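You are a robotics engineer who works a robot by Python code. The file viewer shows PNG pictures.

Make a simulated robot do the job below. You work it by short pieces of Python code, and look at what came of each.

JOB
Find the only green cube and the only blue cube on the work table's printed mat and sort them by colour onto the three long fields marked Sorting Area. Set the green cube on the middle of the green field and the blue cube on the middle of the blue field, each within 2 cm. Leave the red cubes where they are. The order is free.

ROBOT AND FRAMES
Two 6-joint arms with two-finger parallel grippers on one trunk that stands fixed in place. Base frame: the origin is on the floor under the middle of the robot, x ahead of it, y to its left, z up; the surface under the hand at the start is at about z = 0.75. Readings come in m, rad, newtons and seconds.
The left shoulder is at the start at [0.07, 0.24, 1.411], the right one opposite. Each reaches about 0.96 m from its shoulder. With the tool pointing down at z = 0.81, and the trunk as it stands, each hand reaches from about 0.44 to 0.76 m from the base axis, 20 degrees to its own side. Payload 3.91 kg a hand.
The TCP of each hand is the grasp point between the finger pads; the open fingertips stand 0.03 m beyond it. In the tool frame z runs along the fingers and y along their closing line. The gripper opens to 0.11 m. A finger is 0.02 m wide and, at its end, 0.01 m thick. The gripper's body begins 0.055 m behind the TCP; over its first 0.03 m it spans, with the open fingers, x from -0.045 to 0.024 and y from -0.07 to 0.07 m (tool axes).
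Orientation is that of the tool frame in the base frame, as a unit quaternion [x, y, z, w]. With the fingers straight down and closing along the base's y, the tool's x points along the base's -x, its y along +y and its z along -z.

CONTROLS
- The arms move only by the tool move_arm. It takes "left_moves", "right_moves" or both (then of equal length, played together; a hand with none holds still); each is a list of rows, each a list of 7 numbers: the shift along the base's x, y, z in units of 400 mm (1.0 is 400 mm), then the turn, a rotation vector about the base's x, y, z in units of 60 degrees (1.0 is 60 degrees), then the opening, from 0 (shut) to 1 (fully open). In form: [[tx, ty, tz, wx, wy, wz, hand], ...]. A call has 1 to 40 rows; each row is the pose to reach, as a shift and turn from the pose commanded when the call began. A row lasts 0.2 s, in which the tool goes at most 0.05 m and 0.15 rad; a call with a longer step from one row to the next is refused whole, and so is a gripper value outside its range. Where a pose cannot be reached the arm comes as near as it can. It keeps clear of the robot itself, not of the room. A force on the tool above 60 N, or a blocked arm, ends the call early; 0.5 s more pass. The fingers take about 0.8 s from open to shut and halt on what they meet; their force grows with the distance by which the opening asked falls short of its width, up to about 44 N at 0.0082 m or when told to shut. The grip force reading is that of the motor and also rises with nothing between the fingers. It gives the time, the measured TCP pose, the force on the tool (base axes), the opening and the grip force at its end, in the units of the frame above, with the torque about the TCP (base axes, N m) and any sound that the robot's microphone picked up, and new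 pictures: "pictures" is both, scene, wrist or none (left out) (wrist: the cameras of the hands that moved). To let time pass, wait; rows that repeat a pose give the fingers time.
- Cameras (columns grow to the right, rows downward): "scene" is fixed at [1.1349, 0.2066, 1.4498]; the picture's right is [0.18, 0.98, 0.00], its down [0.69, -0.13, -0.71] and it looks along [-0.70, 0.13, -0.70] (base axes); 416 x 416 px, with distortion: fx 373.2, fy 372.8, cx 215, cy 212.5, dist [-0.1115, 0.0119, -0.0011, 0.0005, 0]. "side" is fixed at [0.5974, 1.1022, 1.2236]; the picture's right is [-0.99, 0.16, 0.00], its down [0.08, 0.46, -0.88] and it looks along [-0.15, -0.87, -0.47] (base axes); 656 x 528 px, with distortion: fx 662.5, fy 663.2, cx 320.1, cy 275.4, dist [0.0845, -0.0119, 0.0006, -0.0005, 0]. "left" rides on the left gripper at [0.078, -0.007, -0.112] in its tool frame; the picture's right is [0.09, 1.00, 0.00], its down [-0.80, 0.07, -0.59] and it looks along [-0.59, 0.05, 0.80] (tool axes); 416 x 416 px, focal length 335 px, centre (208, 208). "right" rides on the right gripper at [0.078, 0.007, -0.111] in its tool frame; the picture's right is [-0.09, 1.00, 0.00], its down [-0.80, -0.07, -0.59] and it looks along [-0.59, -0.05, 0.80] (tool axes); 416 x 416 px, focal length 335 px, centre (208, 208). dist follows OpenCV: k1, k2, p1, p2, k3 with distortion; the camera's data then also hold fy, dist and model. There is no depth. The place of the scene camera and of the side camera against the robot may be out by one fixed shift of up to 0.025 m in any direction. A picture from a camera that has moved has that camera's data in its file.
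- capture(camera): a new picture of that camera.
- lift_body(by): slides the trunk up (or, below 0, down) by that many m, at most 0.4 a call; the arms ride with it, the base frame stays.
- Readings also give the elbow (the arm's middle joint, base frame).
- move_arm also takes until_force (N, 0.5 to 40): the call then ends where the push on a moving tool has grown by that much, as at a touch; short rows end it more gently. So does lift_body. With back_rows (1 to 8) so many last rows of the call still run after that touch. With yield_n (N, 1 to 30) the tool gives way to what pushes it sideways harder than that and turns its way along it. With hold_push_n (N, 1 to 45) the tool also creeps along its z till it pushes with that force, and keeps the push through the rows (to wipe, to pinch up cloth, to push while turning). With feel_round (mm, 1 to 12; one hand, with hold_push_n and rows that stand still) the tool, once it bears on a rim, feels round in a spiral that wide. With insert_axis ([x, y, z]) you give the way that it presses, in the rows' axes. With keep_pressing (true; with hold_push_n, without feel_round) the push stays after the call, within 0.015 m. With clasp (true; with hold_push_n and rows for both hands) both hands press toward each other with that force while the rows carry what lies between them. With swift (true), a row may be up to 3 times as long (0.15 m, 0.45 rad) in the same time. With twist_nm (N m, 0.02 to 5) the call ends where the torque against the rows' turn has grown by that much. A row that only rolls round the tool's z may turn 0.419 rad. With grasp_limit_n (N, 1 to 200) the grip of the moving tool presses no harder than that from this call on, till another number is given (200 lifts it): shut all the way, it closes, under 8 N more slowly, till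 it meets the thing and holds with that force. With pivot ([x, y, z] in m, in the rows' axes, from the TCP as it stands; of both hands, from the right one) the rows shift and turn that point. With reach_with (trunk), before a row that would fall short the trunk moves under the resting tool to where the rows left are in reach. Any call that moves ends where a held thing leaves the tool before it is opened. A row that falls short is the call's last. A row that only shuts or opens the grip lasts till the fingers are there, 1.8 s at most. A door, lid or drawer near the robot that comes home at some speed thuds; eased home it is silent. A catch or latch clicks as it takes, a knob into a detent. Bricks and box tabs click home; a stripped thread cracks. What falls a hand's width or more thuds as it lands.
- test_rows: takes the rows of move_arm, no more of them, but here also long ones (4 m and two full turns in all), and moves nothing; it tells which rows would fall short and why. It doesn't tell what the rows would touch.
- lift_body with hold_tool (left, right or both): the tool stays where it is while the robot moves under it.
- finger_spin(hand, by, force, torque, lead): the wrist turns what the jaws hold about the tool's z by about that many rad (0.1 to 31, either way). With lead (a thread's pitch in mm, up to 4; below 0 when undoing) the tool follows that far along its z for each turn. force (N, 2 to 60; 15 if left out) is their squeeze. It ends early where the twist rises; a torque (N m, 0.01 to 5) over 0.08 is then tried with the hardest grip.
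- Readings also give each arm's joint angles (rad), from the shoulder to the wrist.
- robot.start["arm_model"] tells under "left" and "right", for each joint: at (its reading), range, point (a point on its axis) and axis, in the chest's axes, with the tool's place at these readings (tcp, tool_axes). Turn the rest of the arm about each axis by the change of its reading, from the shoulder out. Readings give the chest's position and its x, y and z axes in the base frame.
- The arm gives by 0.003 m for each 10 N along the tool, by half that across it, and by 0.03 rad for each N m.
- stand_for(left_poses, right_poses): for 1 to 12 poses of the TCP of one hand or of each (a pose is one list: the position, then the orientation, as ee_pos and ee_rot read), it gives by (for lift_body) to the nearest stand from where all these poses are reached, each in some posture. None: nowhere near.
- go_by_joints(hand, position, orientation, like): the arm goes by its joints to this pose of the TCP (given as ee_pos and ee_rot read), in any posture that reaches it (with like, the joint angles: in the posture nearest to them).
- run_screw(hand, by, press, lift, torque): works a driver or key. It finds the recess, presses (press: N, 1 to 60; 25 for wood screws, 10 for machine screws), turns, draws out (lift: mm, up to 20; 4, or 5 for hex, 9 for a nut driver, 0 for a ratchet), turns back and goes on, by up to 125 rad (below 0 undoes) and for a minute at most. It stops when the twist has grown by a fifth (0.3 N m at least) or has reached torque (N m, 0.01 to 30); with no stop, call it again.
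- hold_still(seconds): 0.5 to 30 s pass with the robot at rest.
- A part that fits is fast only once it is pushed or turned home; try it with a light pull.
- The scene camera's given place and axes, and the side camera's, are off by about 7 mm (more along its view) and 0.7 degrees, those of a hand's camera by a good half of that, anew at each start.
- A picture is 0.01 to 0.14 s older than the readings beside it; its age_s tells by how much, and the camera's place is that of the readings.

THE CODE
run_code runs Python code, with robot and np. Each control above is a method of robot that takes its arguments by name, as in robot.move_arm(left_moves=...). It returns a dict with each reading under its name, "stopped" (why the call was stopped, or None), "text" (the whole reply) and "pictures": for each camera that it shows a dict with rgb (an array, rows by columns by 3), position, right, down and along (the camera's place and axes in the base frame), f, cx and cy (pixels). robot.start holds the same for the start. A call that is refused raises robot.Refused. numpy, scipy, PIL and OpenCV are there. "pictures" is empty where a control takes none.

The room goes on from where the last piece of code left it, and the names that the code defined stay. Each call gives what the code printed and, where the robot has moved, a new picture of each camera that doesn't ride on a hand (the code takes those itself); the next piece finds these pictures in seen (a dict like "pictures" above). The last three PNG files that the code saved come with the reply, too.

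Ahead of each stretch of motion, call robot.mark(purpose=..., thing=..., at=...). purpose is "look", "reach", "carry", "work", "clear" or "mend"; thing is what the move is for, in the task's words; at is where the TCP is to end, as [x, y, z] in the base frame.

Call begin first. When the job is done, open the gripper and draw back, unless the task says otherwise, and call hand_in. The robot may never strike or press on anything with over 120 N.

Request:
begin()

```text
The code runs in /workdir/runs/start0.
clock: 0.0
left_ee_pos: [0.4478, 0.5317, 0.9665]
left_ee_rot: [0.0, 1.0, 0.0, 0.0]
left_wrist_force: [0.5, 0.1, 1.1]
left_ft_torque: [0.0, 0.02, -0.05]
left_gripper_width: 0.1101
left_gripper_force: 0.0
left_joint angles: [-0.017, 0.869, 0.0, 1.71, 0.871, -1.642, 0.106]
left_elbow: [0.0852, 0.5543, 1.1452]
right_ee_pos: [0.6929, 0.0061, 0.9418]
right_ee_rot: [0.0, 1.0, -0.001, -0.001]
right_wrist_force: [-0.1, -0.1, 0.4]
right_ft_torque: [-0.02, 0.03, 0.0]
right_gripper_width: 0.1099
right_gripper_force: 0.0
right_joint angles: [0.74, -0.374, 0.0, 0.827, -0.272, -1.599, 0.25]
right_elbow: [0.3439, -0.089, 1.1419]
trunk travel left (down, up): [-0.906, 0.034]
chest position: [0.0035, 0.0038, 1.4098]
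chest axes: [[1.0, 0.0004, -0.0028], [-0.0004, 1.0, -0.0021], [0.0028, 0.0021, 1.0]]
at 0 s; pictures: scene, side
```

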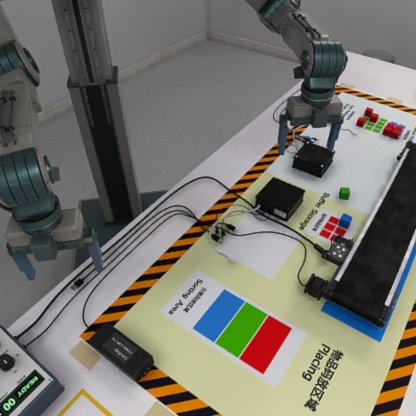

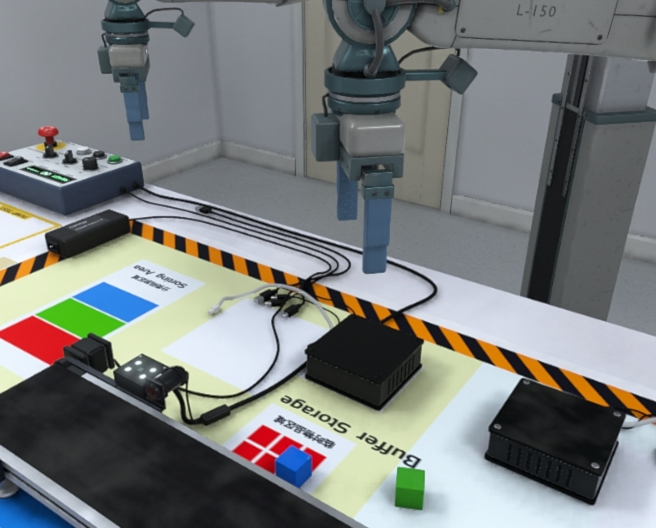

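```python
from PIL import Image
import cv2
print(robot.start.keys())
P={}
for c in ['scene','side','left','right']:
    r=robot.capture(camera=c)
    p=r['pictures'][c]; P[c]=p
    print(c,{k:v for k,v in p.items() if k!='rgb'})
Image.fromarray(P['scene']['rgb']).resize((1248,1248),Image.LANCZOS).save('scene.png')
Image.fromarray(P['left']['rgb']).resize((832,832),Image.LANCZOS).save('left.png')
Image.fromarray(P['right']['rgb']).resize((832,832),Image.LANCZOS).save('right.png')
print(robot.start['arm_model'])
```

```text
dict_keys(['stopped', 'text', 'clock', 'left_ee_pos', 'left_ee_rot', 'left_wrist_force', 'left_ft_torque', 'left_gripper_width', 'left_gripper_force', 'left_joint angles', 'left_elbow', 'right_ee_pos', 'right_ee_rot', 'right_wrist_force', 'right_ft_torque', 'right_gripper_width', 'right_gripper_force', 'right_joint angles', 'right_elbow', 'trunk travel left (down, up)', 'chest position', 'chest axes', 'pictures', 'arm_model'])
scene {'position': array([1.1349, 0.2066, 1.4498]), 'right': array([0.1788, 0.9839, 0.    ]), 'down': array([ 0.6937, -0.1261, -0.7092]), 'along': array([-0.6978,  0.1268, -0.705 ]), 'f': 373.2, 'cx': 215.0, 'cy': 212.5, 'fy': 372.8, 'dist': array([-0.1115,  0.0119, -0.0011,  0.0005,  0.    ]), 'model': 'radial', 'age_s': 0.047}
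side {'position': array([0.5974, 1.1022, 1.2236]), 'right': array([-0.9864,  0.1644,  0.    ]), 'down': array([ 0.0767,  0.4602, -0.8845]), 'along': array([-0.1454, -0.8725, -0.4666]), 'f': 662.5, 'cx': 320.1, 'cy': 275.4, 'fy': 663.2, 'dist': array([ 0.0845, -0.0119,  0.0006, -0.0005,  0.    ]), 'model': 'radial', 'age_s': 0.034}
left {'position': array([0.3704, 0.5261, 1.0799]), 'right': array([-0.0894,  0.996 , -0.0013]), 'down': array([0.8012, 0.0727, 0.594 ]), 'along': array([ 0.5916,  0.052 , -0.8045]), 'f': 335.2, 'cx': 208.0, 'cy': 208.0, 'age_s': 0.042}
right {'position': array([0.6162, 0.0116, 1.054 ]), 'right': array([ 0.0875,  0.9962, -0.0032]), 'down': array([ 0.802 , -0.0686,  0.5934]), 'along': array([ 0.5908, -0.0544, -0.805 ]), 'f': 335.2, 'cx': 208.0, 'cy': 208.0, 'age_s': 0.021}
{'left': {'at': [-0.01658, 0.86935, 0.0, 1.71025, 0.87144, -1.64218, 0.10734], 'range': [[-1.15192, 2.96706], [-0.40143, 2.56563], [0.0, 0.0], [0.03491, 2.51327], [-2.86234, 2.86234], [-2.00713, 2.00713], [-3.00197, 3.00197]], 'point': [[0.066, 0.1629, 0.0012], [0.066, 0.2371, 0.0014], [0.0649, 0.3312, -0.0778], [0.0824, 0.5508, -0.2628], [0.1992, 0.5537, -0.2669], [0.4419, 0.5277, -0.2483], [0.4421, 0.5278, -0.3033]], 'axis': [[0.0, -1.0, -0.0021], [0.9999, 0.0, -0.0138], [0.0, 0.0, 0.0], [-0.0105, -0.6437, -0.7652], [-0.9914, 0.1064, -0.0758], [-0.1064, -0.9943, -0.0034], [-0.0049, -0.0029, 1.0]], 'slides': [False, False, False, False, False, False, False], 'tcp': [0.4428, 0.5282, -0.4383], 'tool_axes': [[-1.0, -0.0006, -0.0049], [-0.0007, 1.0, 0.0029], [0.0049, 0.0029, -1.0]]}, 'right': {'at': [0.73967, -0.3728, 0.0, 0.82711, -0.27262, -1.59942, 0.25011], 'range': [[-1.15192, 2.96706], [-0.40143, 2.56563], [0.0, 0.0], [0.03491, 2.51327], [-2.86234, 2.86234], [-2.00713, 2.00713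], [-3.00197, 3.00197]], 'point': [[0.066, -0.1687, 0.0005], [0.066, -0.2429, 0.0004], [0.1435, -0.198, -0.0839], [0.3389, -0.093, -0.2671], [0.4498, -0.0592, -0.2825], [0.6869, 0.0011, -0.2743], [0.6871, 0.0012, -0.3293]], 'axis': [[0.0, -1.0, -0.0021], [-0.7368, 0.0014, -0.6761], [0.0, 0.0, 0.0], [0.2463, -0.9307, -0.2703], [0.9686, 0.2465, 0.0335], [0.2467, -0.9691, -0.0013], [0.0045, 0.0025, -1.0]], 'slides': [False, False, False, False, False, False, False], 'tcp': [0.6877, 0.0016, -0.4643], 'tool_axes': [[-1.0, 0.0009, -0.0045], [0.0009, 1.0, 0.0025], [0.0045, 0.0025, -1.0]]}}
at 0 s; pictures: scene.png, left.png, right.png
```

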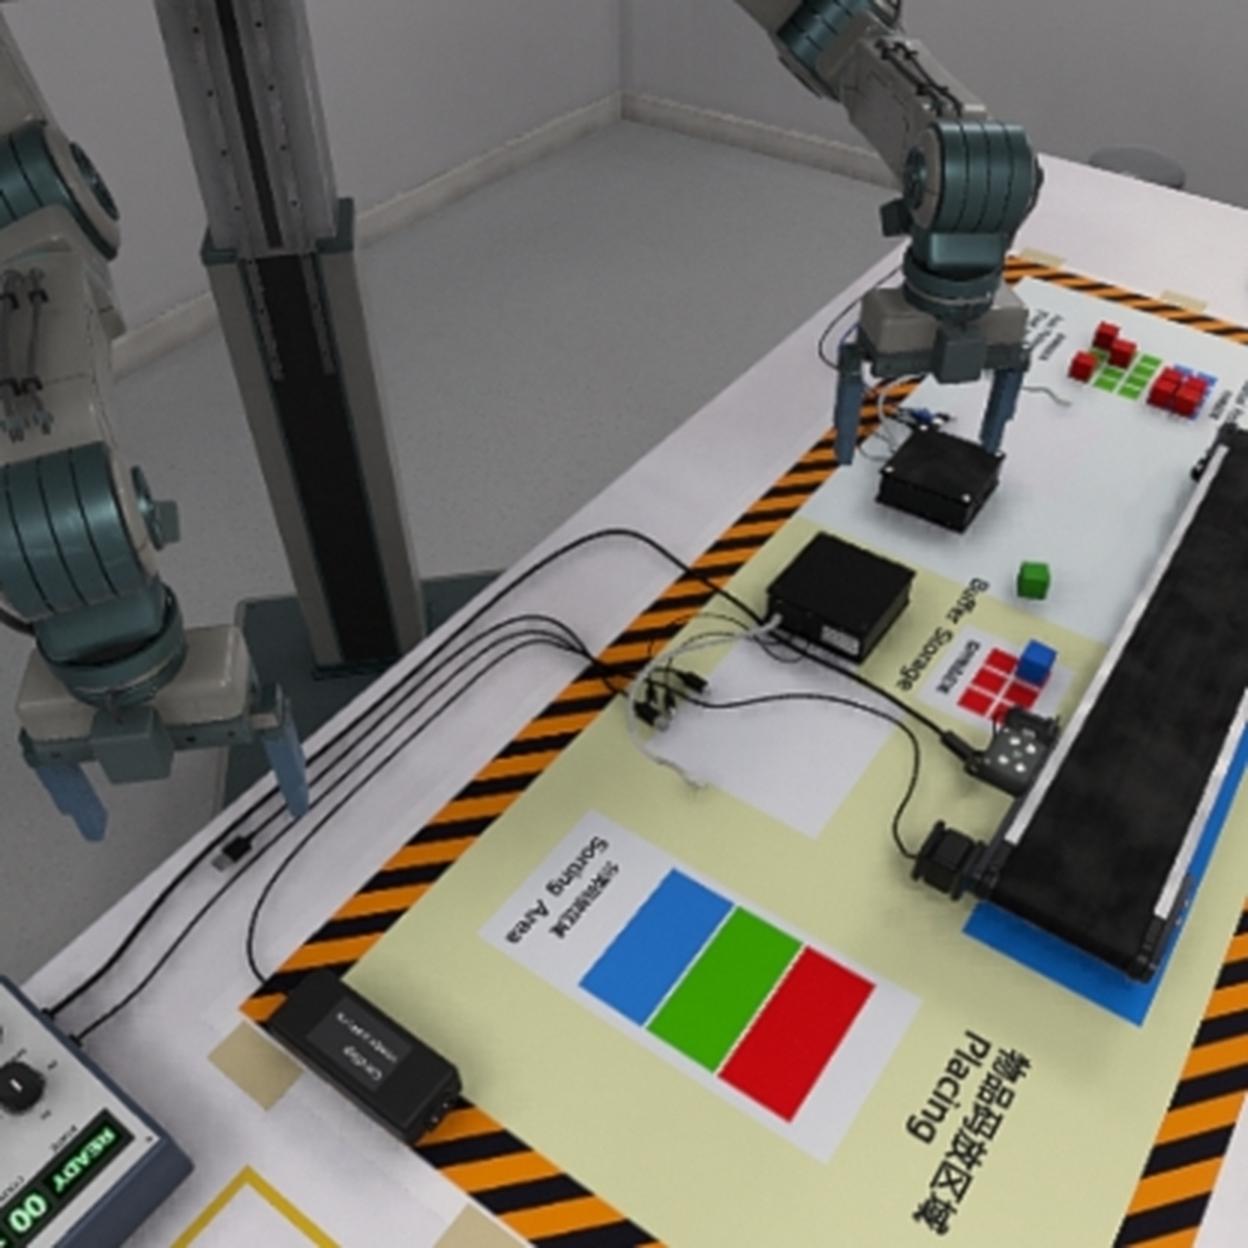

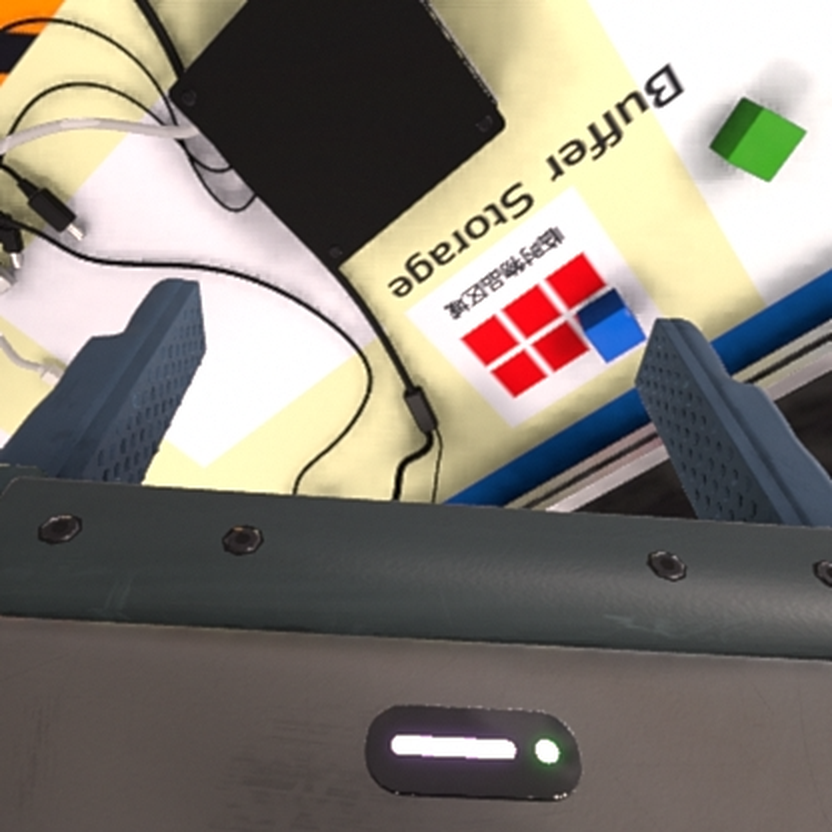

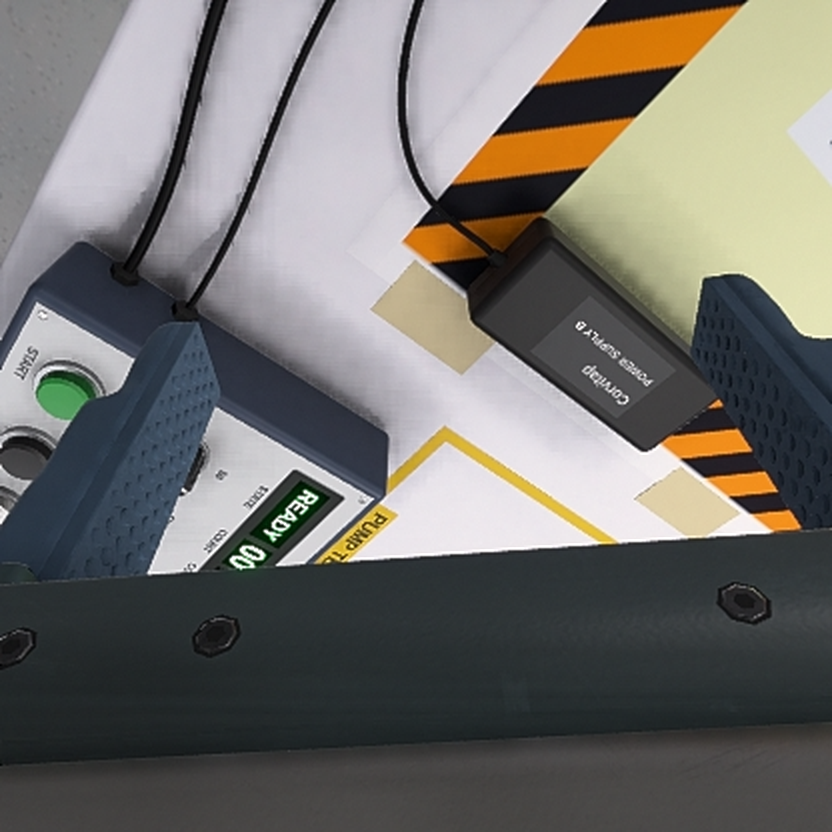

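```python
def K(p): return np.array([[p['f'],0,p['cx']],[0,p.get('fy',p['f']),p['cy']],[0,0,1.]])
def Rm(p):
    R=np.array([p['right'],p['down'],p['along']],float)
    u,s,vt=np.linalg.svd(R); return u@vt
def ray(p,uv):
    d=np.array(p.get('dist',np.zeros(5)),float)
    n=cv2.undistortPoints(np.array([[uv]],float),K(p),d)[0,0]
    v=Rm(p).T@np.array([n[0],n[1],1]); return v/np.linalg.norm(v)
def onz(p,uv,z):
    v=ray(p,uv); o=np.array(p['position']); return o+v*(z-o[2])/v[2]
def proj(p,X):
    X=np.atleast_2d(np.array(X,float))
    Xc=(X-np.array(p['position']))@Rm(p).T
    d=np.array(p.get('dist',np.zeros(5)),float)
    return cv2.projectPoints(Xc,np.zeros(3),np.zeros(3),K(p),d)[0][:,0]
def tri(obs):
    A=np.zeros((3,3));b=np.zeros(3)
    for p,uv in obs:
        v=ray(p,uv);M=np.eye(3)-np.outer(v,v);A+=M;b+=M@np.array(p['position'])
    X=np.linalg.solve(A,b)
    return X,[np.round(proj(p,X)[0]-uv,1) for p,uv in obs]
def crop(p,x0,y0,w,h,s,name,grid=10):
    im=cv2.resize(np.ascontiguousarray(p['rgb'][y0:y0+h,x0:x0+w]),None,fx=s,fy=s,interpolation=cv2.INTER_CUBIC)
    for x in range((x0//grid+1)*grid,x0+w,grid):
        X=int((x-x0+.5)*s); cv2.line(im,(X,0),(X,8),(255,0,255),1); cv2.putText(im,str(x),(X-12,20),0,.4,(255,0,255))
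    for y in range((y0//grid+1)*grid,y0+h,grid):
        Y=int((y-y0+.5)*s); cv2.line(im,(0,Y),(8,Y),(255,0,255),1); cv2.putText(im,str(y),(10,Y+4),0,.4,(255,0,255))
    Image.fromarray(im).save(name); return im
crop(P['left'],200,30,216,190,5,'a.png',20)
crop(P['side'],210,400,240,128,5,'b.png',20)
crop(P['scene'],150,170,230,230,5,'c.png',20)
```

```text
at 0 s; pictures: a.png, b.png, c.png
```

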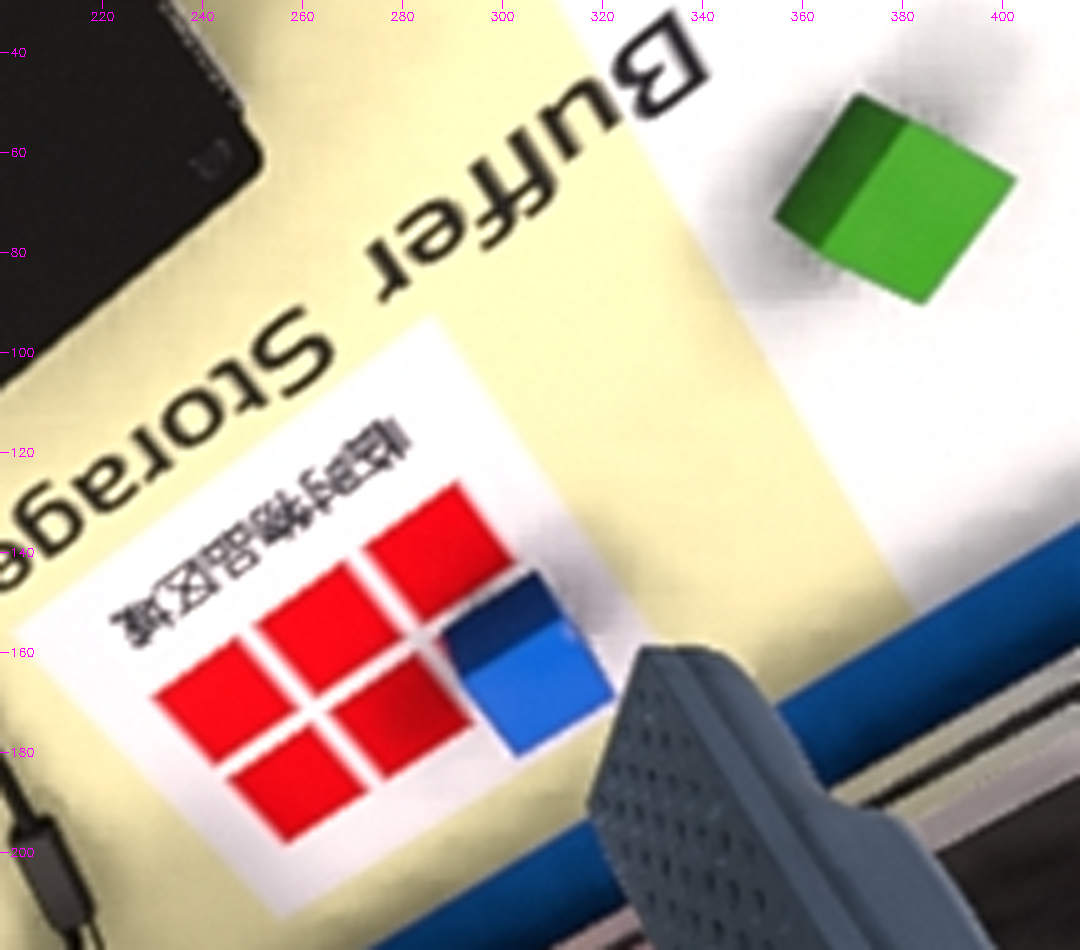

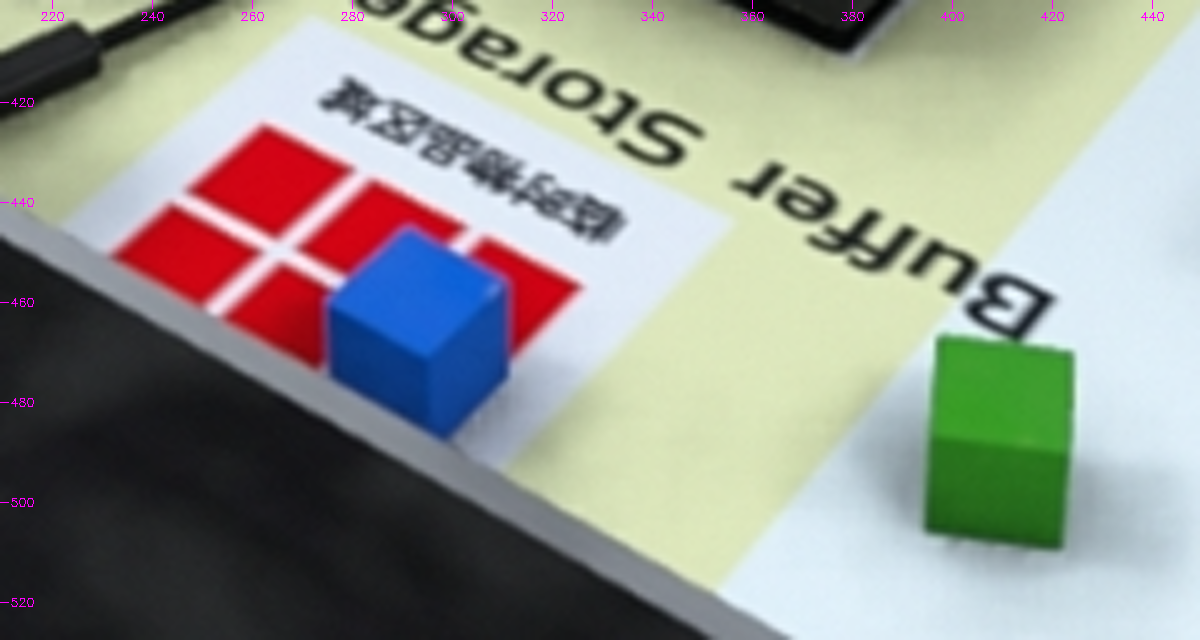

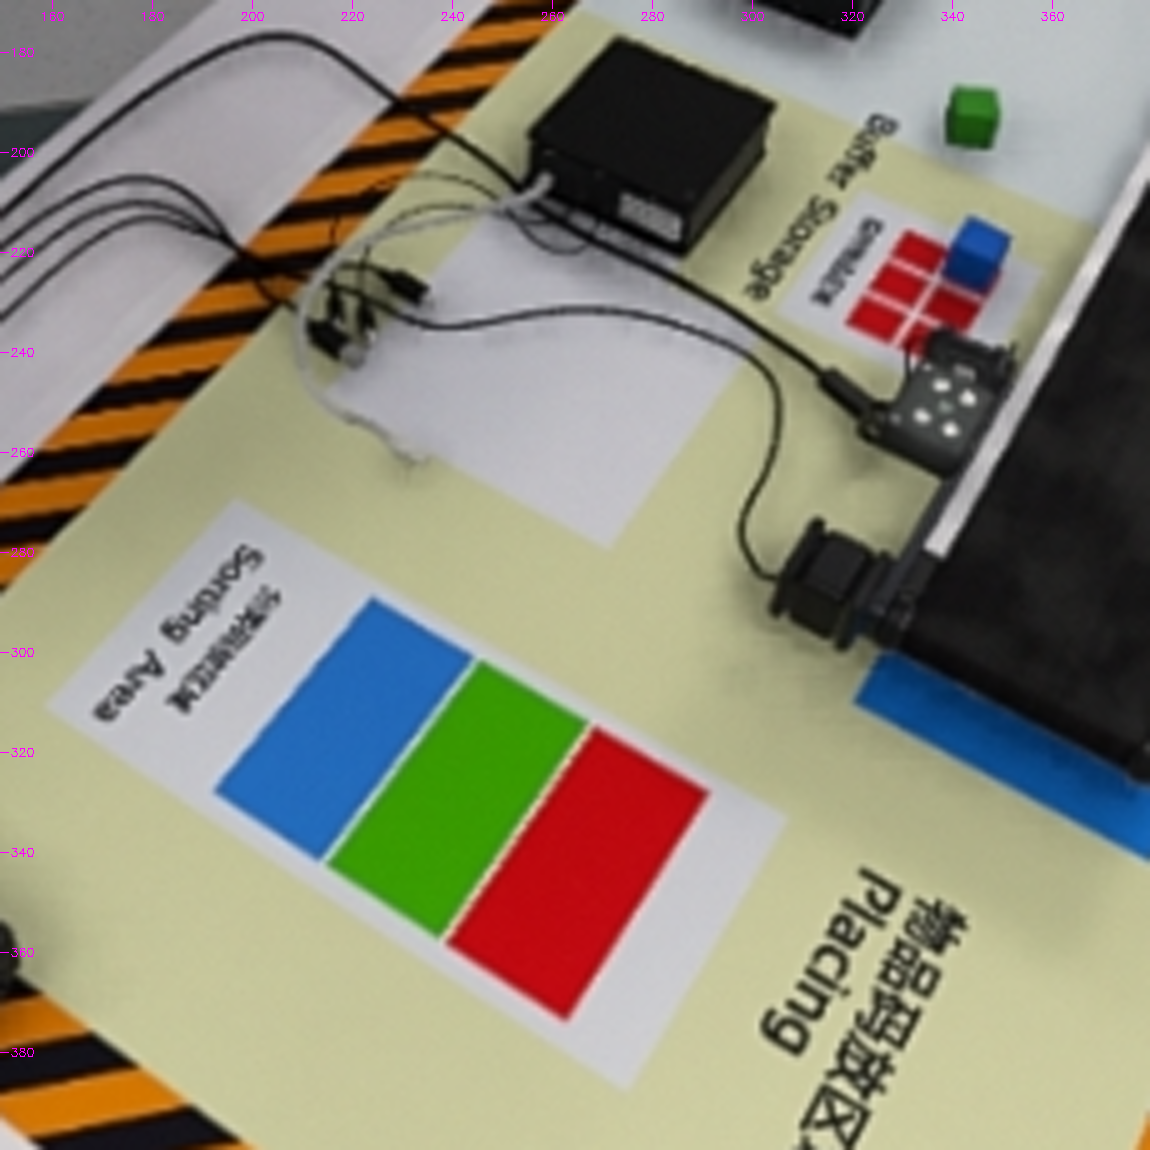

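```python
crop(P['side'],0,200,240,180,5,'a.png',20)
crop(P['side'],300,130,140,160,6,'b.png',20)
crop(P['scene'],0,200,200,200,6,'c.png',20)
```

```text
at 0 s; pictures: a.png, b.png, c.png
```

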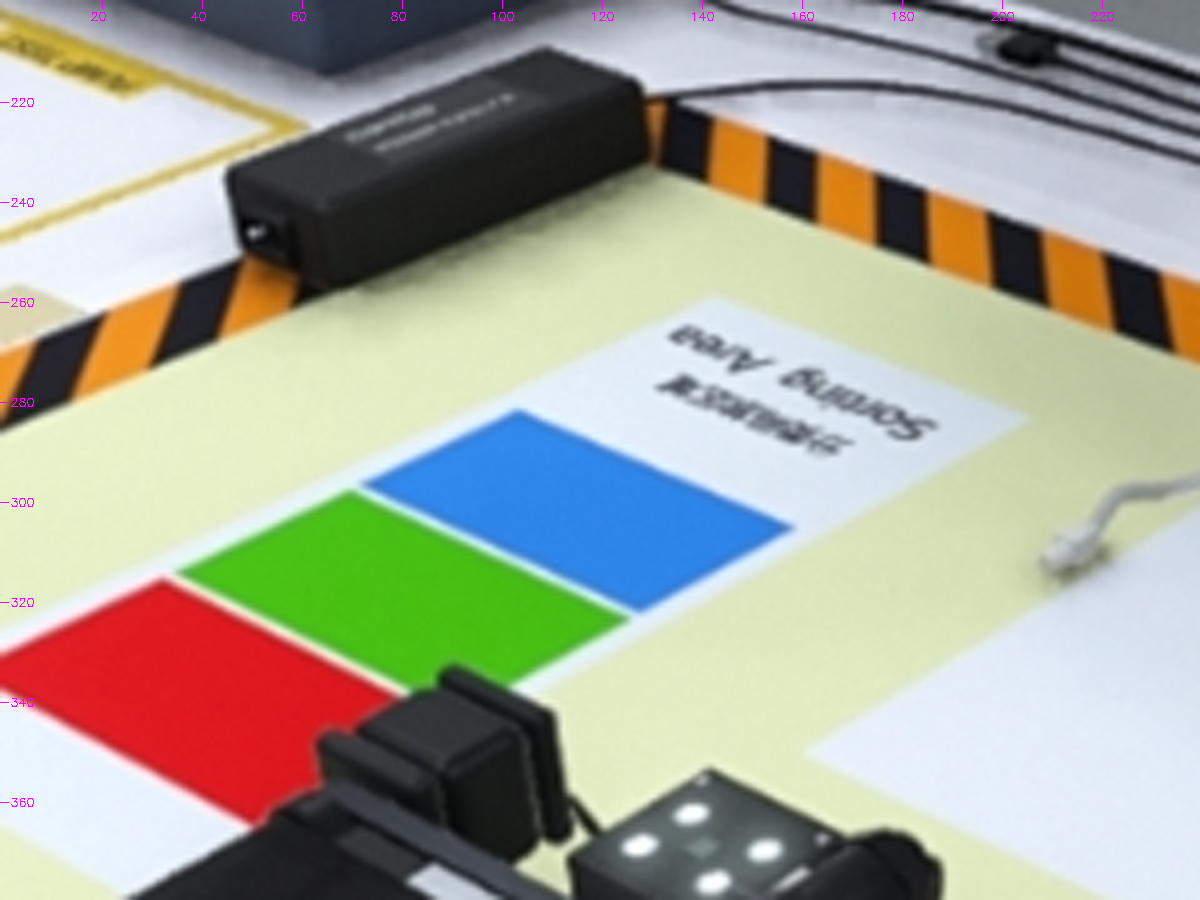

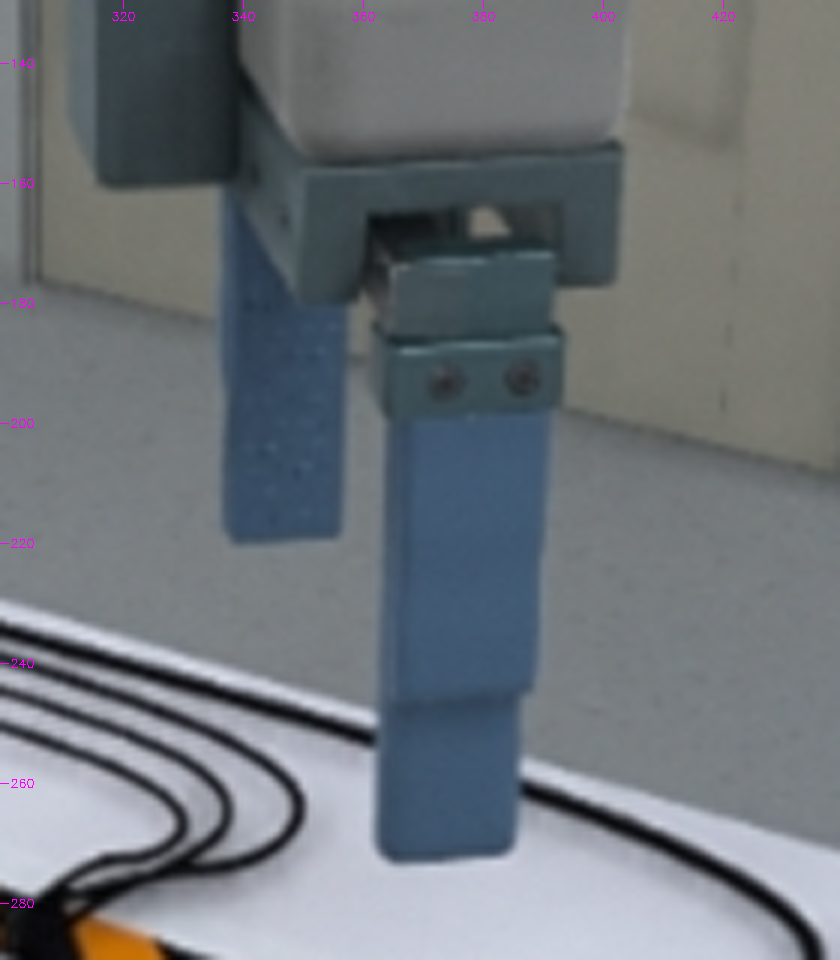

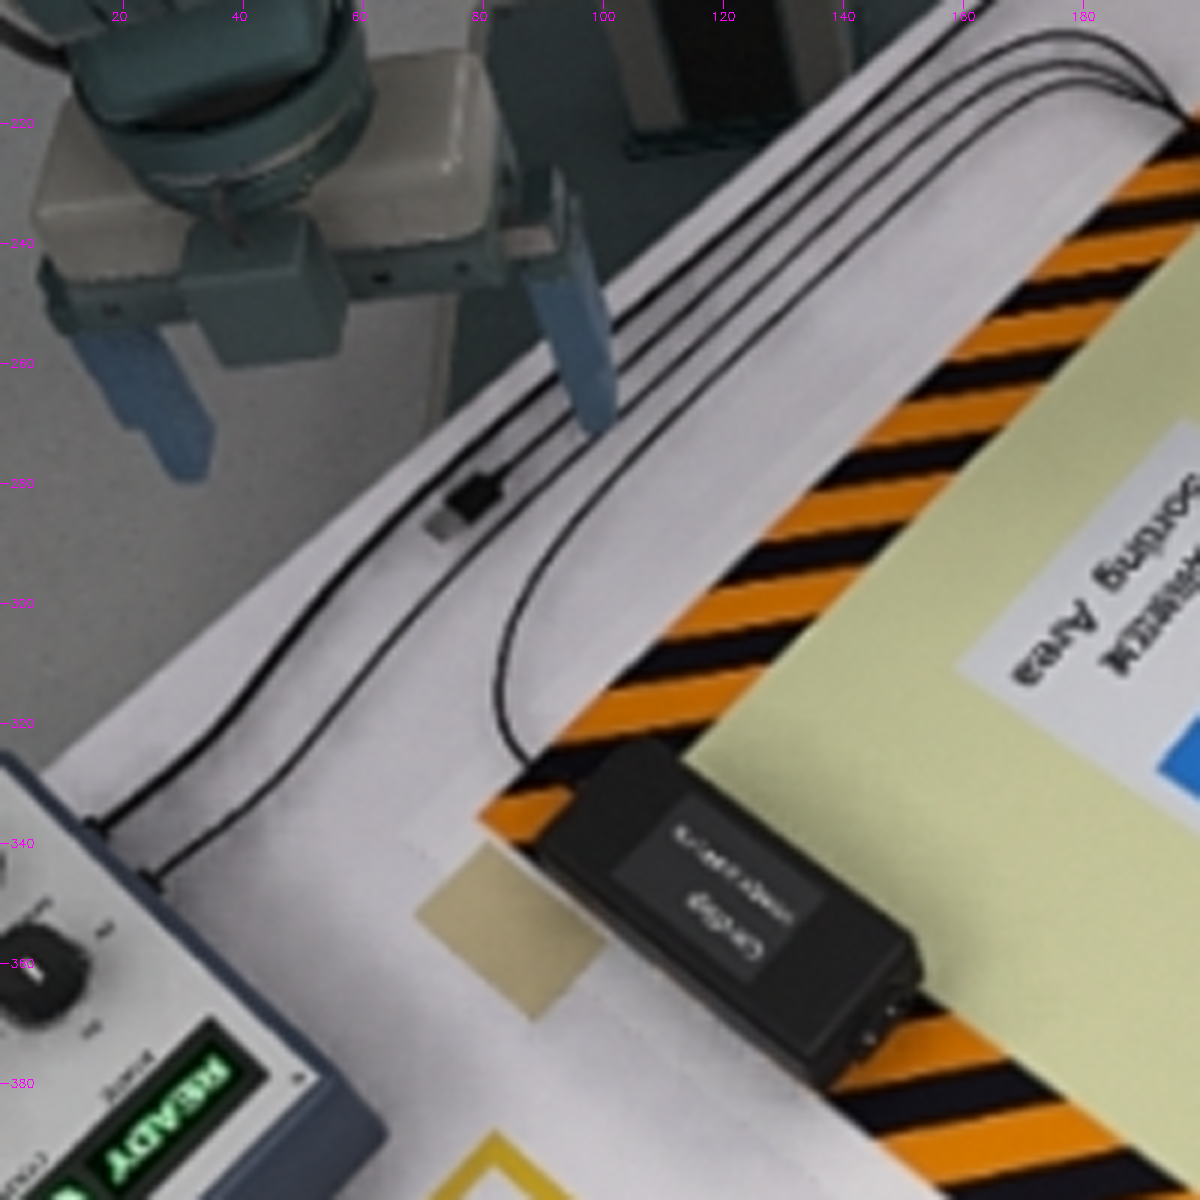

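```python
crop(P['scene'],260,90,156,150,7,'d.png',20)
crop(P['side'],80,40,120,120,7,'e.png',20)
crop(P['right'],170,0,246,280,4,'f.png',20)
```

```text
at 0 s; pictures: d.png, e.png, f.png
```

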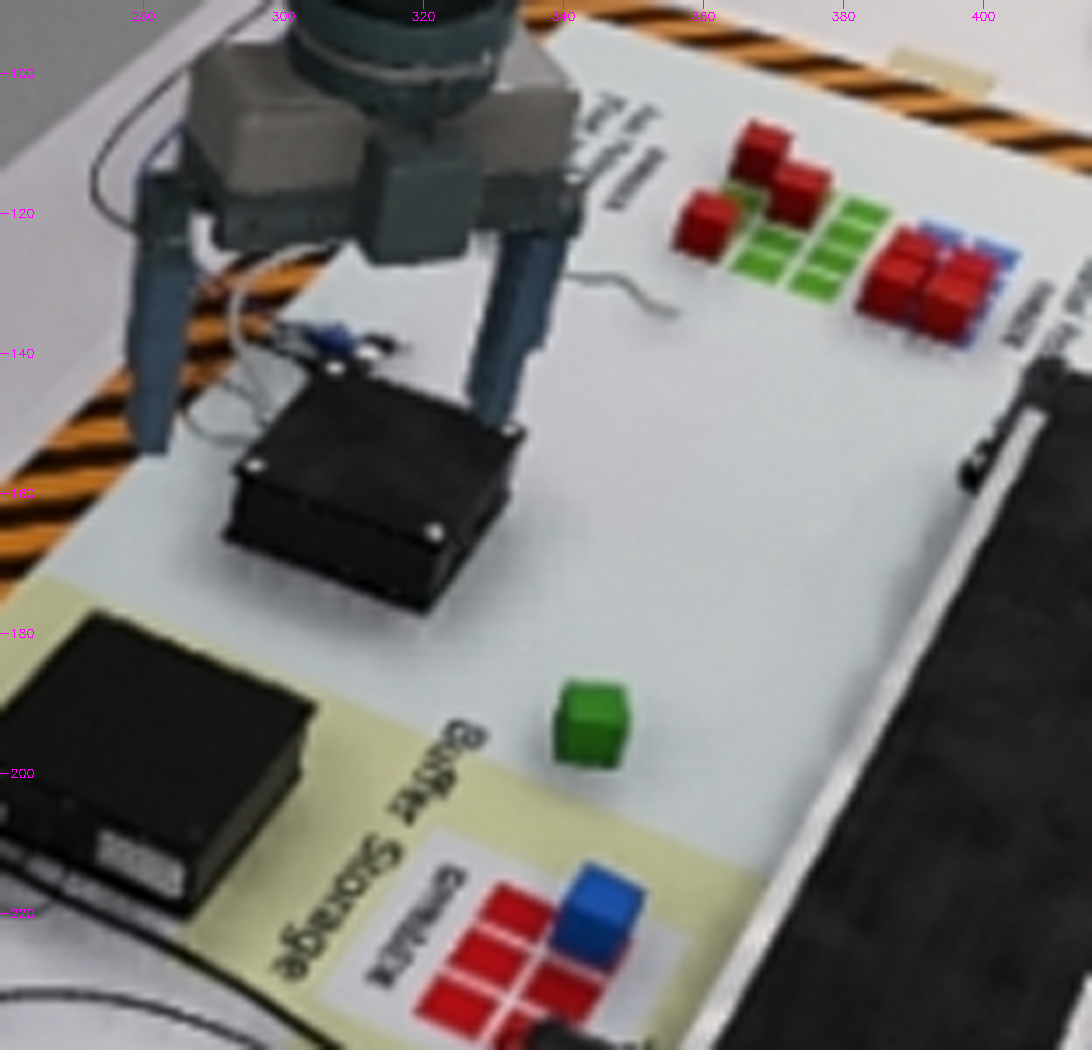

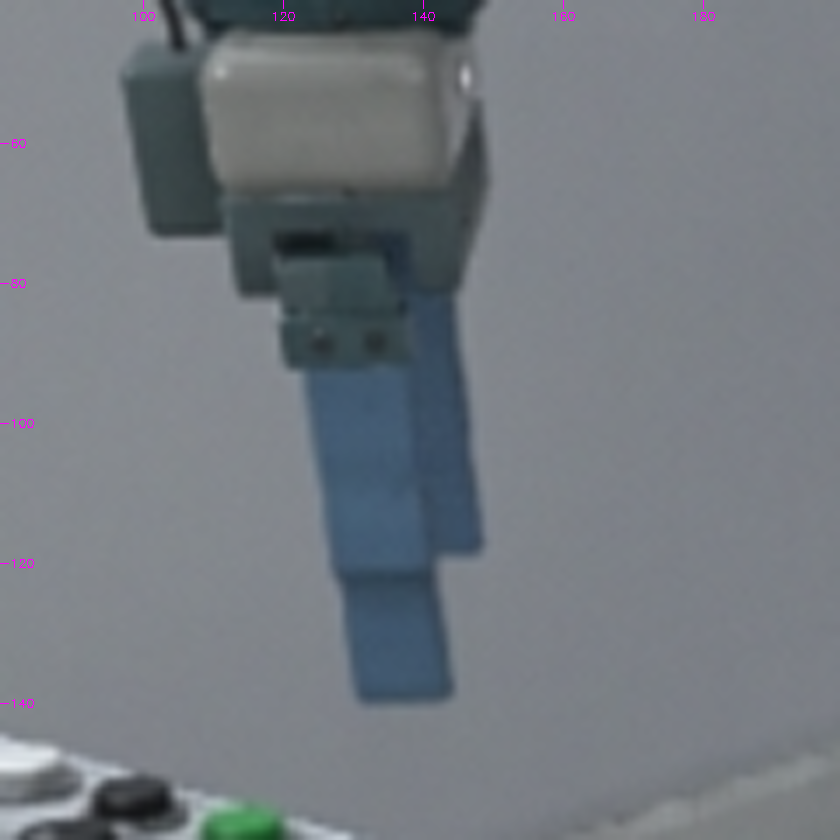

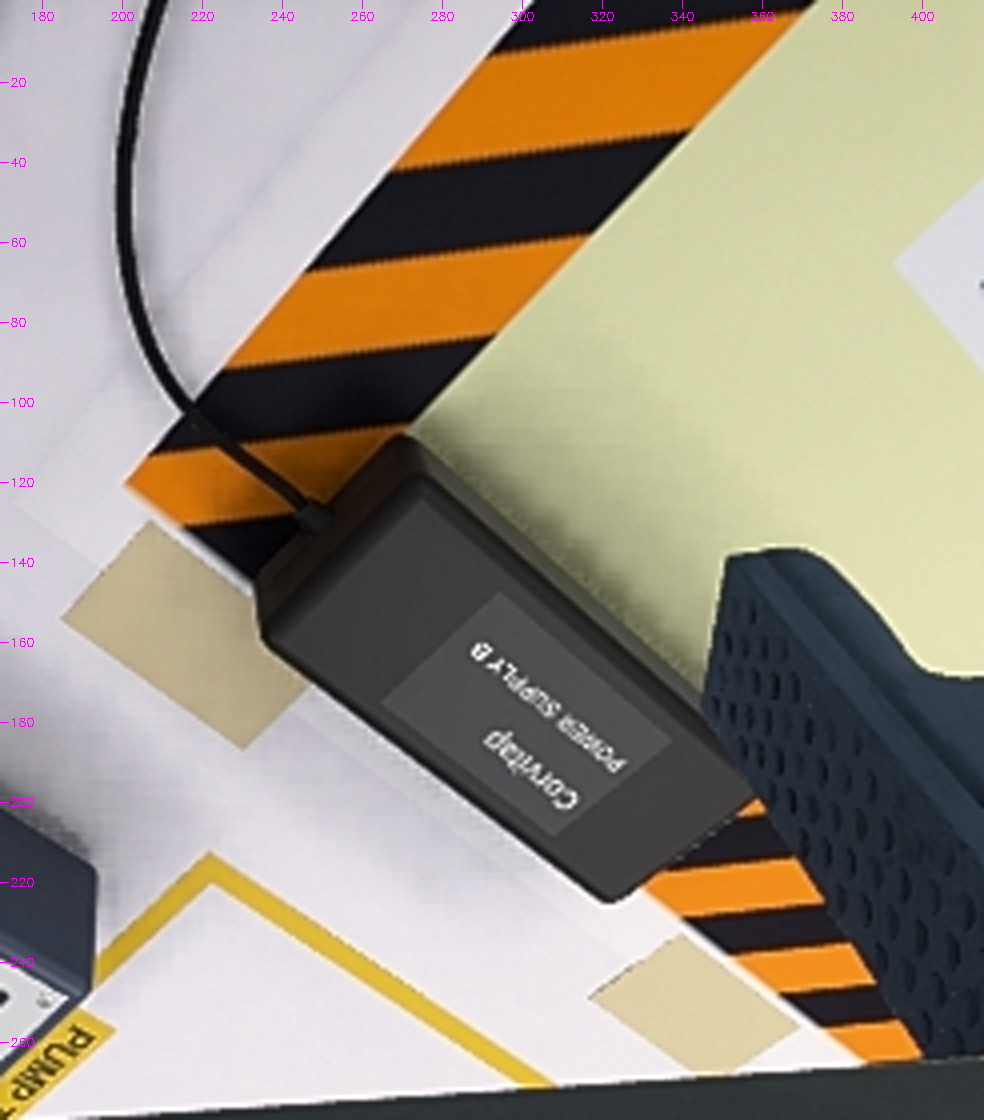

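```python
from scipy.optimize import least_squares
from scipy.spatial.transform import Rotation as Rot
def C(x0,y0,s): return lambda X,Y:(x0+(X+.5)/s-.5,y0+(Y+.5)/s-.5)
La=C(200,30,5);L2=C(0,0,2);Sb=C(210,400,5);Sc=C(150,170,5);Sa=C(0,200,5);Sb2=C(300,130,6);Sc2=C(0,200,6);Sd=C(260,90,7);Se=C(80,40,7);Rf=C(170,0,4)
mat={
'A':{'left':La(458,480),'side':Sb(583,287),'scene':Sc(908,229)},
'B':{'left':La(152,697),'side':Sb(264,123),'scene':Sc(845,322)},
'Cc':{'left':La(287,845),'side':Sb(108,258)},
'D':{'left':La(430,313),'side':Sb(738,220),'scene':Sc(863,189)},
'E':{'left':La(15,630),'side':Sb(312,15),'scene':Sc(775,314)},
'X1':{'left':La(311,712),'side':Sb(278,250),'scene':Sc(907,320)},
'W':{'left':L2(205,466),'side':Sa(803,752),'scene':Sc(610,549)},
'b0':{'scene':Sc(373,596),'side':Sa(796,527)},
'b1':{'scene':Sc(474,657),'side':Sa(640,613)},
'b2':{'scene':Sc(321,862),'side':Sa(361,484)},
'b3':{'scene':Sc(214,791),'side':Sa(519,408)},
'g0':{'scene':Sc(481,660),'side':Sa(631,619)},
'g1':{'scene':Sc(588,723)},
'g2':{'scene':Sc(441,938),'side':Sa(175,572)},
'g3':{'scene':Sc(327,865),'side':Sa(351,489)},
'r3':{'scene':Sc(446,942),'side':Sa(163,577)},
'w0':{'scene':Sc(237,497),'side':Sa(1032,417)},
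'w3':{'scene':Sc(44,706),'side':Sa(711,293),'right':Rf(893,262)},
'm0':{'scene':Sc2(478,819),'right':Rf(124,484)},
't0':{'scene':Sc2(414,913),'right':Rf(61,619)},
't1':{'scene':Sc2(533,1021),'right':Rf(244,749)},
'y0':{'scene':Sc2(496,1129),'right':Rf(210,851),'side':Sa(312,126)},
}
lp=np.array(robot.start['left_ee_pos']);rp=np.array(robot.start['right_ee_pos'])
known=[('side',Sb2(447,860),lp+[0,.063,-.03]),('side',Sb2(284,541),lp+[0,-.055,-.03]),
('side',Se(405,702),rp+[0,.063,-.03]),('side',Se(484,553),rp+[-.01,-.055,-.03]),
('scene',Sd(152,455),lp+[.01,-.059,-.03]),('scene',Sd(490,425),lp+[.01,.059,-.03]),
('scene',Sc2(188,482),rp+[.01,-.059,-.03]),('scene',Sc2(598,436),rp+[.01,.059,-.03]),
('left',La(643,647),lp+[-.01,.055,-.03]),('left',La(587,803),lp+[.01,.055,-.03]),('left',L2(197,281),lp+[-.01,-.055,-.03]),('left',L2(206,348),lp+[.01,-.055,-.03]),
('right',Rf(728,555),rp+[-.01,.055,-.03]),('right',Rf(702,705),rp+[.01,.055,-.03]),('right',L2(200,322),rp+[-.01,-.055,-.03]),('right',L2(221,390),rp+[.01,-.055,-.03])]
for c,uv,X in known: print(c,np.round(proj(P[c],X)[0]-uv,1))
cams=['scene','side','left','right']
def adj(p,d):
    q=dict(p);R=Rot.from_rotvec(d[3:]).as_matrix()
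    q['position']=np.array(p['position'])+d[:3]
    for k in['right','down','along']: q[k]=R@np.array(p[k])
    return q
names=list(mat)
def unpack(x):
    sh=x[24:27]
    Q={c:adj(P[c],x[6*i:6*i+6]+(np.r_[sh,0,0,0] if i<2 else 0)) for i,c in enumerate(cams)}
    return Q,x[27],{n:np.r_[x[28+2*i:30+2*i],x[27]] for i,n in enumerate(names)}
def res(x):
    Q,z,pts=unpack(x);r=[]
    for n in names:
        for c,uv in mat[n].items(): r+=list((proj(Q[c],pts[n])[0]-uv)/.5)
    for c,uv,X in known: r+=list((proj(Q[c],X)[0]-uv)/(1.2 if c in cams[:2] else 3))
    for i in range(4):
        k=1 if i<2 else .55
        r+=list(x[6*i:6*i+3]/(.006*k))+list(x[6*i+3:6*i+6]/(.01*k))
    r+=list(x[24:27]/.014)+[(z-.75)/.01]
    return np.array(r)
x0=np.r_[np.zeros(27),.75,np.concatenate([onz(P[list(mat[n])[0]],list(mat[n].values())[0],.75)[:2] for n in names])]
s=least_squares(res,x0,loss='soft_l1',x_scale=.01)
Q,zt,pts=unpack(s.x)
np.set_printoptions(precision=4,suppress=True,linewidth=150)
print(s.x[:24].reshape(4,6),s.x[24:28],np.round(s.fun,1))
for n in names: print(n,pts[n])
fb=np.mean([pts['b%d'%i] for i in range(4)],0);fg=np.mean([pts['g%d'%i] for i in range(4)],0)
print('fields',fb,fg)
gl=[La(910,120),La(1018,179),La(923,305),La(818,250)];gs=[Sb(1074,352),Sb(1070,448),Sb(930,433),Sb(938,336)]
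bl=[La(563,617),La(615,698),La(519,757),La(467,678)];bs=[Sb(508,283),Sb(428,357),Sb(328,298),Sb(410,225)]
for nm,l,sd in(('g',gl,gs),('b',bl,bs)):
    T=[tri([(Q['left'],a),(Q['side'],b)]) for a,b in zip(l,sd)]
    for t in T: print(nm,t)
    T=np.array([t[0] for t in T]);e=np.roll(T,-1,0)-T
    print(T.mean(0),np.linalg.norm(e,axis=1),np.degrees(np.arctan2(e[:,1],e[:,0])))
```

```text
side [17.1 12.4]
side [15.5 12.7]
side [11.9 11.1]
side [10.6 11.3]
scene [-6.1 -1.6]
scene [-7.3 -2.1]
scene [-1.2 -3.7]
scene [-4.3 -4.5]
left [-4.8 -7.6]
left [-5.2 -3.3]
left [-11.1  -8.6]
left [-10.5  -3.9]
right [-20.4  -6.4]
right [-19.2  -5.4]
right [-6.9 -9.8]
right [-5.9 -8. ]
[[-0.0016 -0.002   0.0006 -0.0018  0.0002  0.0091]
 [-0.0003  0.0016 -0.0017  0.0098  0.     -0.0013]
 [-0.0046 -0.0033  0.0038 -0.0038  0.0032 -0.0003]
 [ 0.0005 -0.0053 -0.0089  0.002  -0.0008 -0.0053]] [-0.0142 -0.0018 -0.0062  0.75  ] [ 0.4  0.  -0.  -0.5 -0.1  0.4  0.  -0.   0.2  0.   0.   0.7 -1.1 -4.8 -0.5  3.6  1.  -0.3 -0.7 -0.5 -0.8  0.2 -0.4  0.8  0.5  0.4 -0.  -0.5  0.1
  0.1 -0.2 -1.   2.7 -2.  -0.2  0.6  0.3  0.6 -0.3 -0.2 -0.   0.4  0.2  0.1  0.2  0.   0.  -0.2 -0.3 -0.8 -0.4  0.1 -0.2 -0.2 -0.1  0.2  0.2  0.
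  0.  -0.2 -0.  -0.  -0.3 -0.2 -0.2  0.2 -0.1 -0.4 -0.2 -0.1  0.1  0.2  0.1 -0.  -0.1  0.2  0.1  0.2 -0.1  0.6  0.9  0.5  0.   0.2 -0.6 -0.1  0.2
  0.  -0.4  0.9  0.2 -0.4  0.8  0.2 -0.4 -0.1  0.1 -0.4  0.1  0.3  0.  -0.7  0.5 -0.3  0.9  0.3 -0.2 -0.5 -0.4 -0.1  0.9  0.4  0.5  0.   1.2  0.1
 -0.4 -0.3 -0.7 -0.3 -0.7  0.6  0.3 -0.4  0.1  0.6 -0.4 -0.3 -0.5  0.5 -0.3 -0.7  0.2  0.2 -0.3 -0.3  0.1 -0.2  0.   0.9 -0.   0.3 -0.3  1.   0.
 -0.1 -1.4 -1.   1.1 -0.7  0.6 -0.   0.1 -1.6 -2.7  0.4 -0.1 -1.  -1.  -0.1 -0.4  0. ]
A [0.4952 0.6203 0.75  ]
B [0.5524 0.563  0.75  ]
Cc [0.5866 0.5994 0.75  ]
D [0.4616 0.6069 0.75  ]
E [0.5389 0.5305 0.75  ]
X1 [0.5531 0.5998 0.75  ]
W [0.6628 0.4088 0.75  ]
b0 [0.6694 0.2994 0.75  ]
b1 [0.7071 0.3365 0.75  ]
b2 [0.7878 0.2558 0.75  ]
b3 [0.7505 0.2182 0.75  ]
g0 [0.7091 0.3392 0.75  ]
g1 [0.7468 0.3761 0.75  ]
g2 [0.8275 0.2959 0.75  ]
g3 [0.7899 0.2581 0.75  ]
r3 [0.8299 0.2977 0.75  ]
w0 [0.6056 0.2478 0.75  ]
w3 [0.7007 0.1526 0.75  ]
m0 [ 0.7337 -0.0116  0.75  ]
t0 [ 0.7663 -0.0306  0.75  ]
t1 [0.8083 0.0117 0.75  ]
y0 [0.8412 0.0008 0.75  ]
fields [0.7287 0.2775 0.75  ] [0.7683 0.3173 0.75  ]
g (array([0.4151, 0.675 , 0.7736]), [array([ 0.3, -0.4]), array([-0.4, -0.1])])
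g (array([0.4227, 0.6971, 0.7741]), [array([ 0.2, -0.2]), array([-0.2, -0. ])])
g (array([0.4455, 0.6895, 0.7735]), [array([-0.,  0.]), array([0., 0.])])
g (array([0.4379, 0.6671, 0.7733]), [array([-0.,  0.]), array([0., 0.])])
[0.4303 0.6822 0.7736] [0.0234 0.024  0.0237 0.0241] [  71.0017  -18.3971 -108.9046  160.9896]
b (array([0.5132, 0.6415, 0.7734]), [array([-0.,  0.]), array([0.1, 0. ])])
b (array([0.5304, 0.6575, 0.7736]), [array([ 0.1, -0.1]), array([-0.1, -0. ])])
b (array([0.5465, 0.6408, 0.7743]), [array([-0.1,  0.2]), array([0.2, 0.1])])
b (array([0.5289, 0.6248, 0.7744]), [array([-0.3,  0.5]), array([0.6, 0.3])])
[0.5297 0.6411 0.7739] [0.0235 0.0232 0.0238 0.0229] [  42.841   -46.1328 -137.9098  133.3363]
at 0 s; pictures: none, as the robot has not moved
```

```python
mat.pop('Cc');mat['X1'].pop('scene');names=list(mat);known=known[:8]
x0=np.r_[np.zeros(27),.75,np.concatenate([onz(P[list(mat[n])[0]],list(mat[n].values())[0],.75)[:2] for n in names])]
s=least_squares(res,x0,loss='soft_l1',x_scale=.01)
Q,zt,pts=unpack(s.x);cal=s.x.copy()
print(s.x[:24].reshape(4,6),s.x[24:28],np.abs(s.fun).max())
fb=np.mean([pts['b%d'%i] for i in range(4)],0);fg=np.mean([pts['g%d'%i] for i in range(4)],0)
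print('fields',fb,fg)
cube={}
for nm,l,sd in(('g',gl,gs),('b',bl,bs)):
    T=np.array([tri([(Q['left'],a),(Q['side'],b)])[0] for a,b in zip(l,sd)]);e=np.roll(T,-1,0)-T
    cube[nm]=T
    print(T.mean(0),np.linalg.norm(e,axis=1),np.degrees(np.arctan2(e[:,1],e[:,0])))
print('sensor',tri([(Q['scene'],Sc(945,407)),(Q['side'],Sa(701,848))]))
print('rail end',tri([(Q['scene'],Sc(934,549)),(Q['side'],Sa(422,872))]))
print('motor',tri([(Q['scene'],Sc(817,521)),(Q['side'],Sa(553,712))]))
print('box corner',tri([(Q['scene'],Sc(776,104)),(Q['left'],La(262,160))]))
for z in (.80,.82,.83):
    for uv in (Sb(0,205),Sb(790,638)):
        X=onz(Q['side'],uv,z);print(z,X,(X-cube['b'].mean(0))[:2]@[.707,.707])
    for uv in (Sc(924,545),Sc(1148,145)):
        X=onz(Q['scene'],uv,z);print(' sc',z,X,(X-cube['b'].mean(0))[:2]@[.707,.707])
def quat(yaw): return list((Rot.from_euler('z',yaw,degrees=True)*Rot.from_quat([0,1,0,0])).as_quat())
cb=cube['b'].mean(0);cg=cube['g'].mean(0)
poses=[[*cb[:2],.784,*quat(43)],[*cb[:2],.9,*quat(43)],[*fb[:2],.784,*quat(45)],[*fb[:2],.9,*quat(45)],[*cg[:2],.784,*quat(71)],[*cg[:2],.9,*quat(71)],[*fg[:2],.78,*quat(45)],[*fg[:2],.9,*quat(45)]]
poses=[[float(v) for v in p] for p in poses]
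print(robot.stand_for(left_poses=poses))
for p in poses[::2]: print(robot.stand_for(left_poses=[p])['text'])
```

```text
[[-0.0014 -0.0021 -0.      0.0002 -0.0004  0.009 ]
 [-0.0005  0.0019 -0.001   0.0106 -0.0023 -0.0005]
 [-0.0054 -0.0015  0.0059 -0.0023  0.0011 -0.0004]
 [ 0.0013 -0.0015 -0.0074 -0.0009 -0.0001 -0.0055]] [-0.0152 -0.001  -0.0056  0.7514] 2.244392694513101
fields [0.7291 0.2796 0.7514] [0.7687 0.3193 0.7514]
[0.4305 0.6847 0.7754] [0.0234 0.024  0.0237 0.0241] [  71.0197  -18.3612 -108.8774  161.0222]
[0.53   0.6436 0.7758] [0.0235 0.0232 0.0238 0.0229] [  42.9096  -46.1556 -137.8353  133.3118]
sensor (array([0.6679, 0.5514, 0.8264]), [array([0.1, 0.1]), array([ 0.2, -0.2])])
rail end (array([0.726 , 0.5263, 0.8095]), [array([-0.1, -0.1]), array([-0.2,  0.1])])
motor (array([0.7058, 0.4805, 0.8144]), [array([-0.3, -0.4]), array([-0.8,  0.6])])
box corner (array([0.4285, 0.5656, 0.7898]), [array([ 0.1, -0. ]), array([-0.3, -0.2])])
0.8 [0.6045 0.6347 0.8   ] 0.04643054604698058
0.8 [0.4859 0.7514 0.8   ] 0.04503167547178253
 sc 0.8 [0.7176 0.5277 0.8   ] 0.05072629569272802
 sc 0.8 [0.5025 0.7432 0.8   ] 0.05097049822788362
0.82 [0.6034 0.6572 0.82  ] 0.061536573138187826
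0.82 [0.4905 0.7682 0.82  ] 0.06020478993074816
 sc 0.82 [0.7301 0.5176 0.82  ] 0.05240603798453079
 sc 0.82 [0.5216 0.7265 0.82  ] 0.05264265870387396
0.83 [0.6029 0.6684 0.83  ] 0.06908958668379153
0.83 [0.4928 0.7767 0.83  ] 0.0677913471602311
 sc 0.83 [0.7363 0.5126 0.83  ] 0.053245909130432
 sc 0.83 [0.5312 0.7181 0.83  ] 0.05347873894186905
{'stopped': None, 'text': 'by: None', 'by': None, 'pictures': {}}
by: -0.4
by: -0.3
by: -0.2
by: -0.4
at 0 s; pictures: scene, side
```

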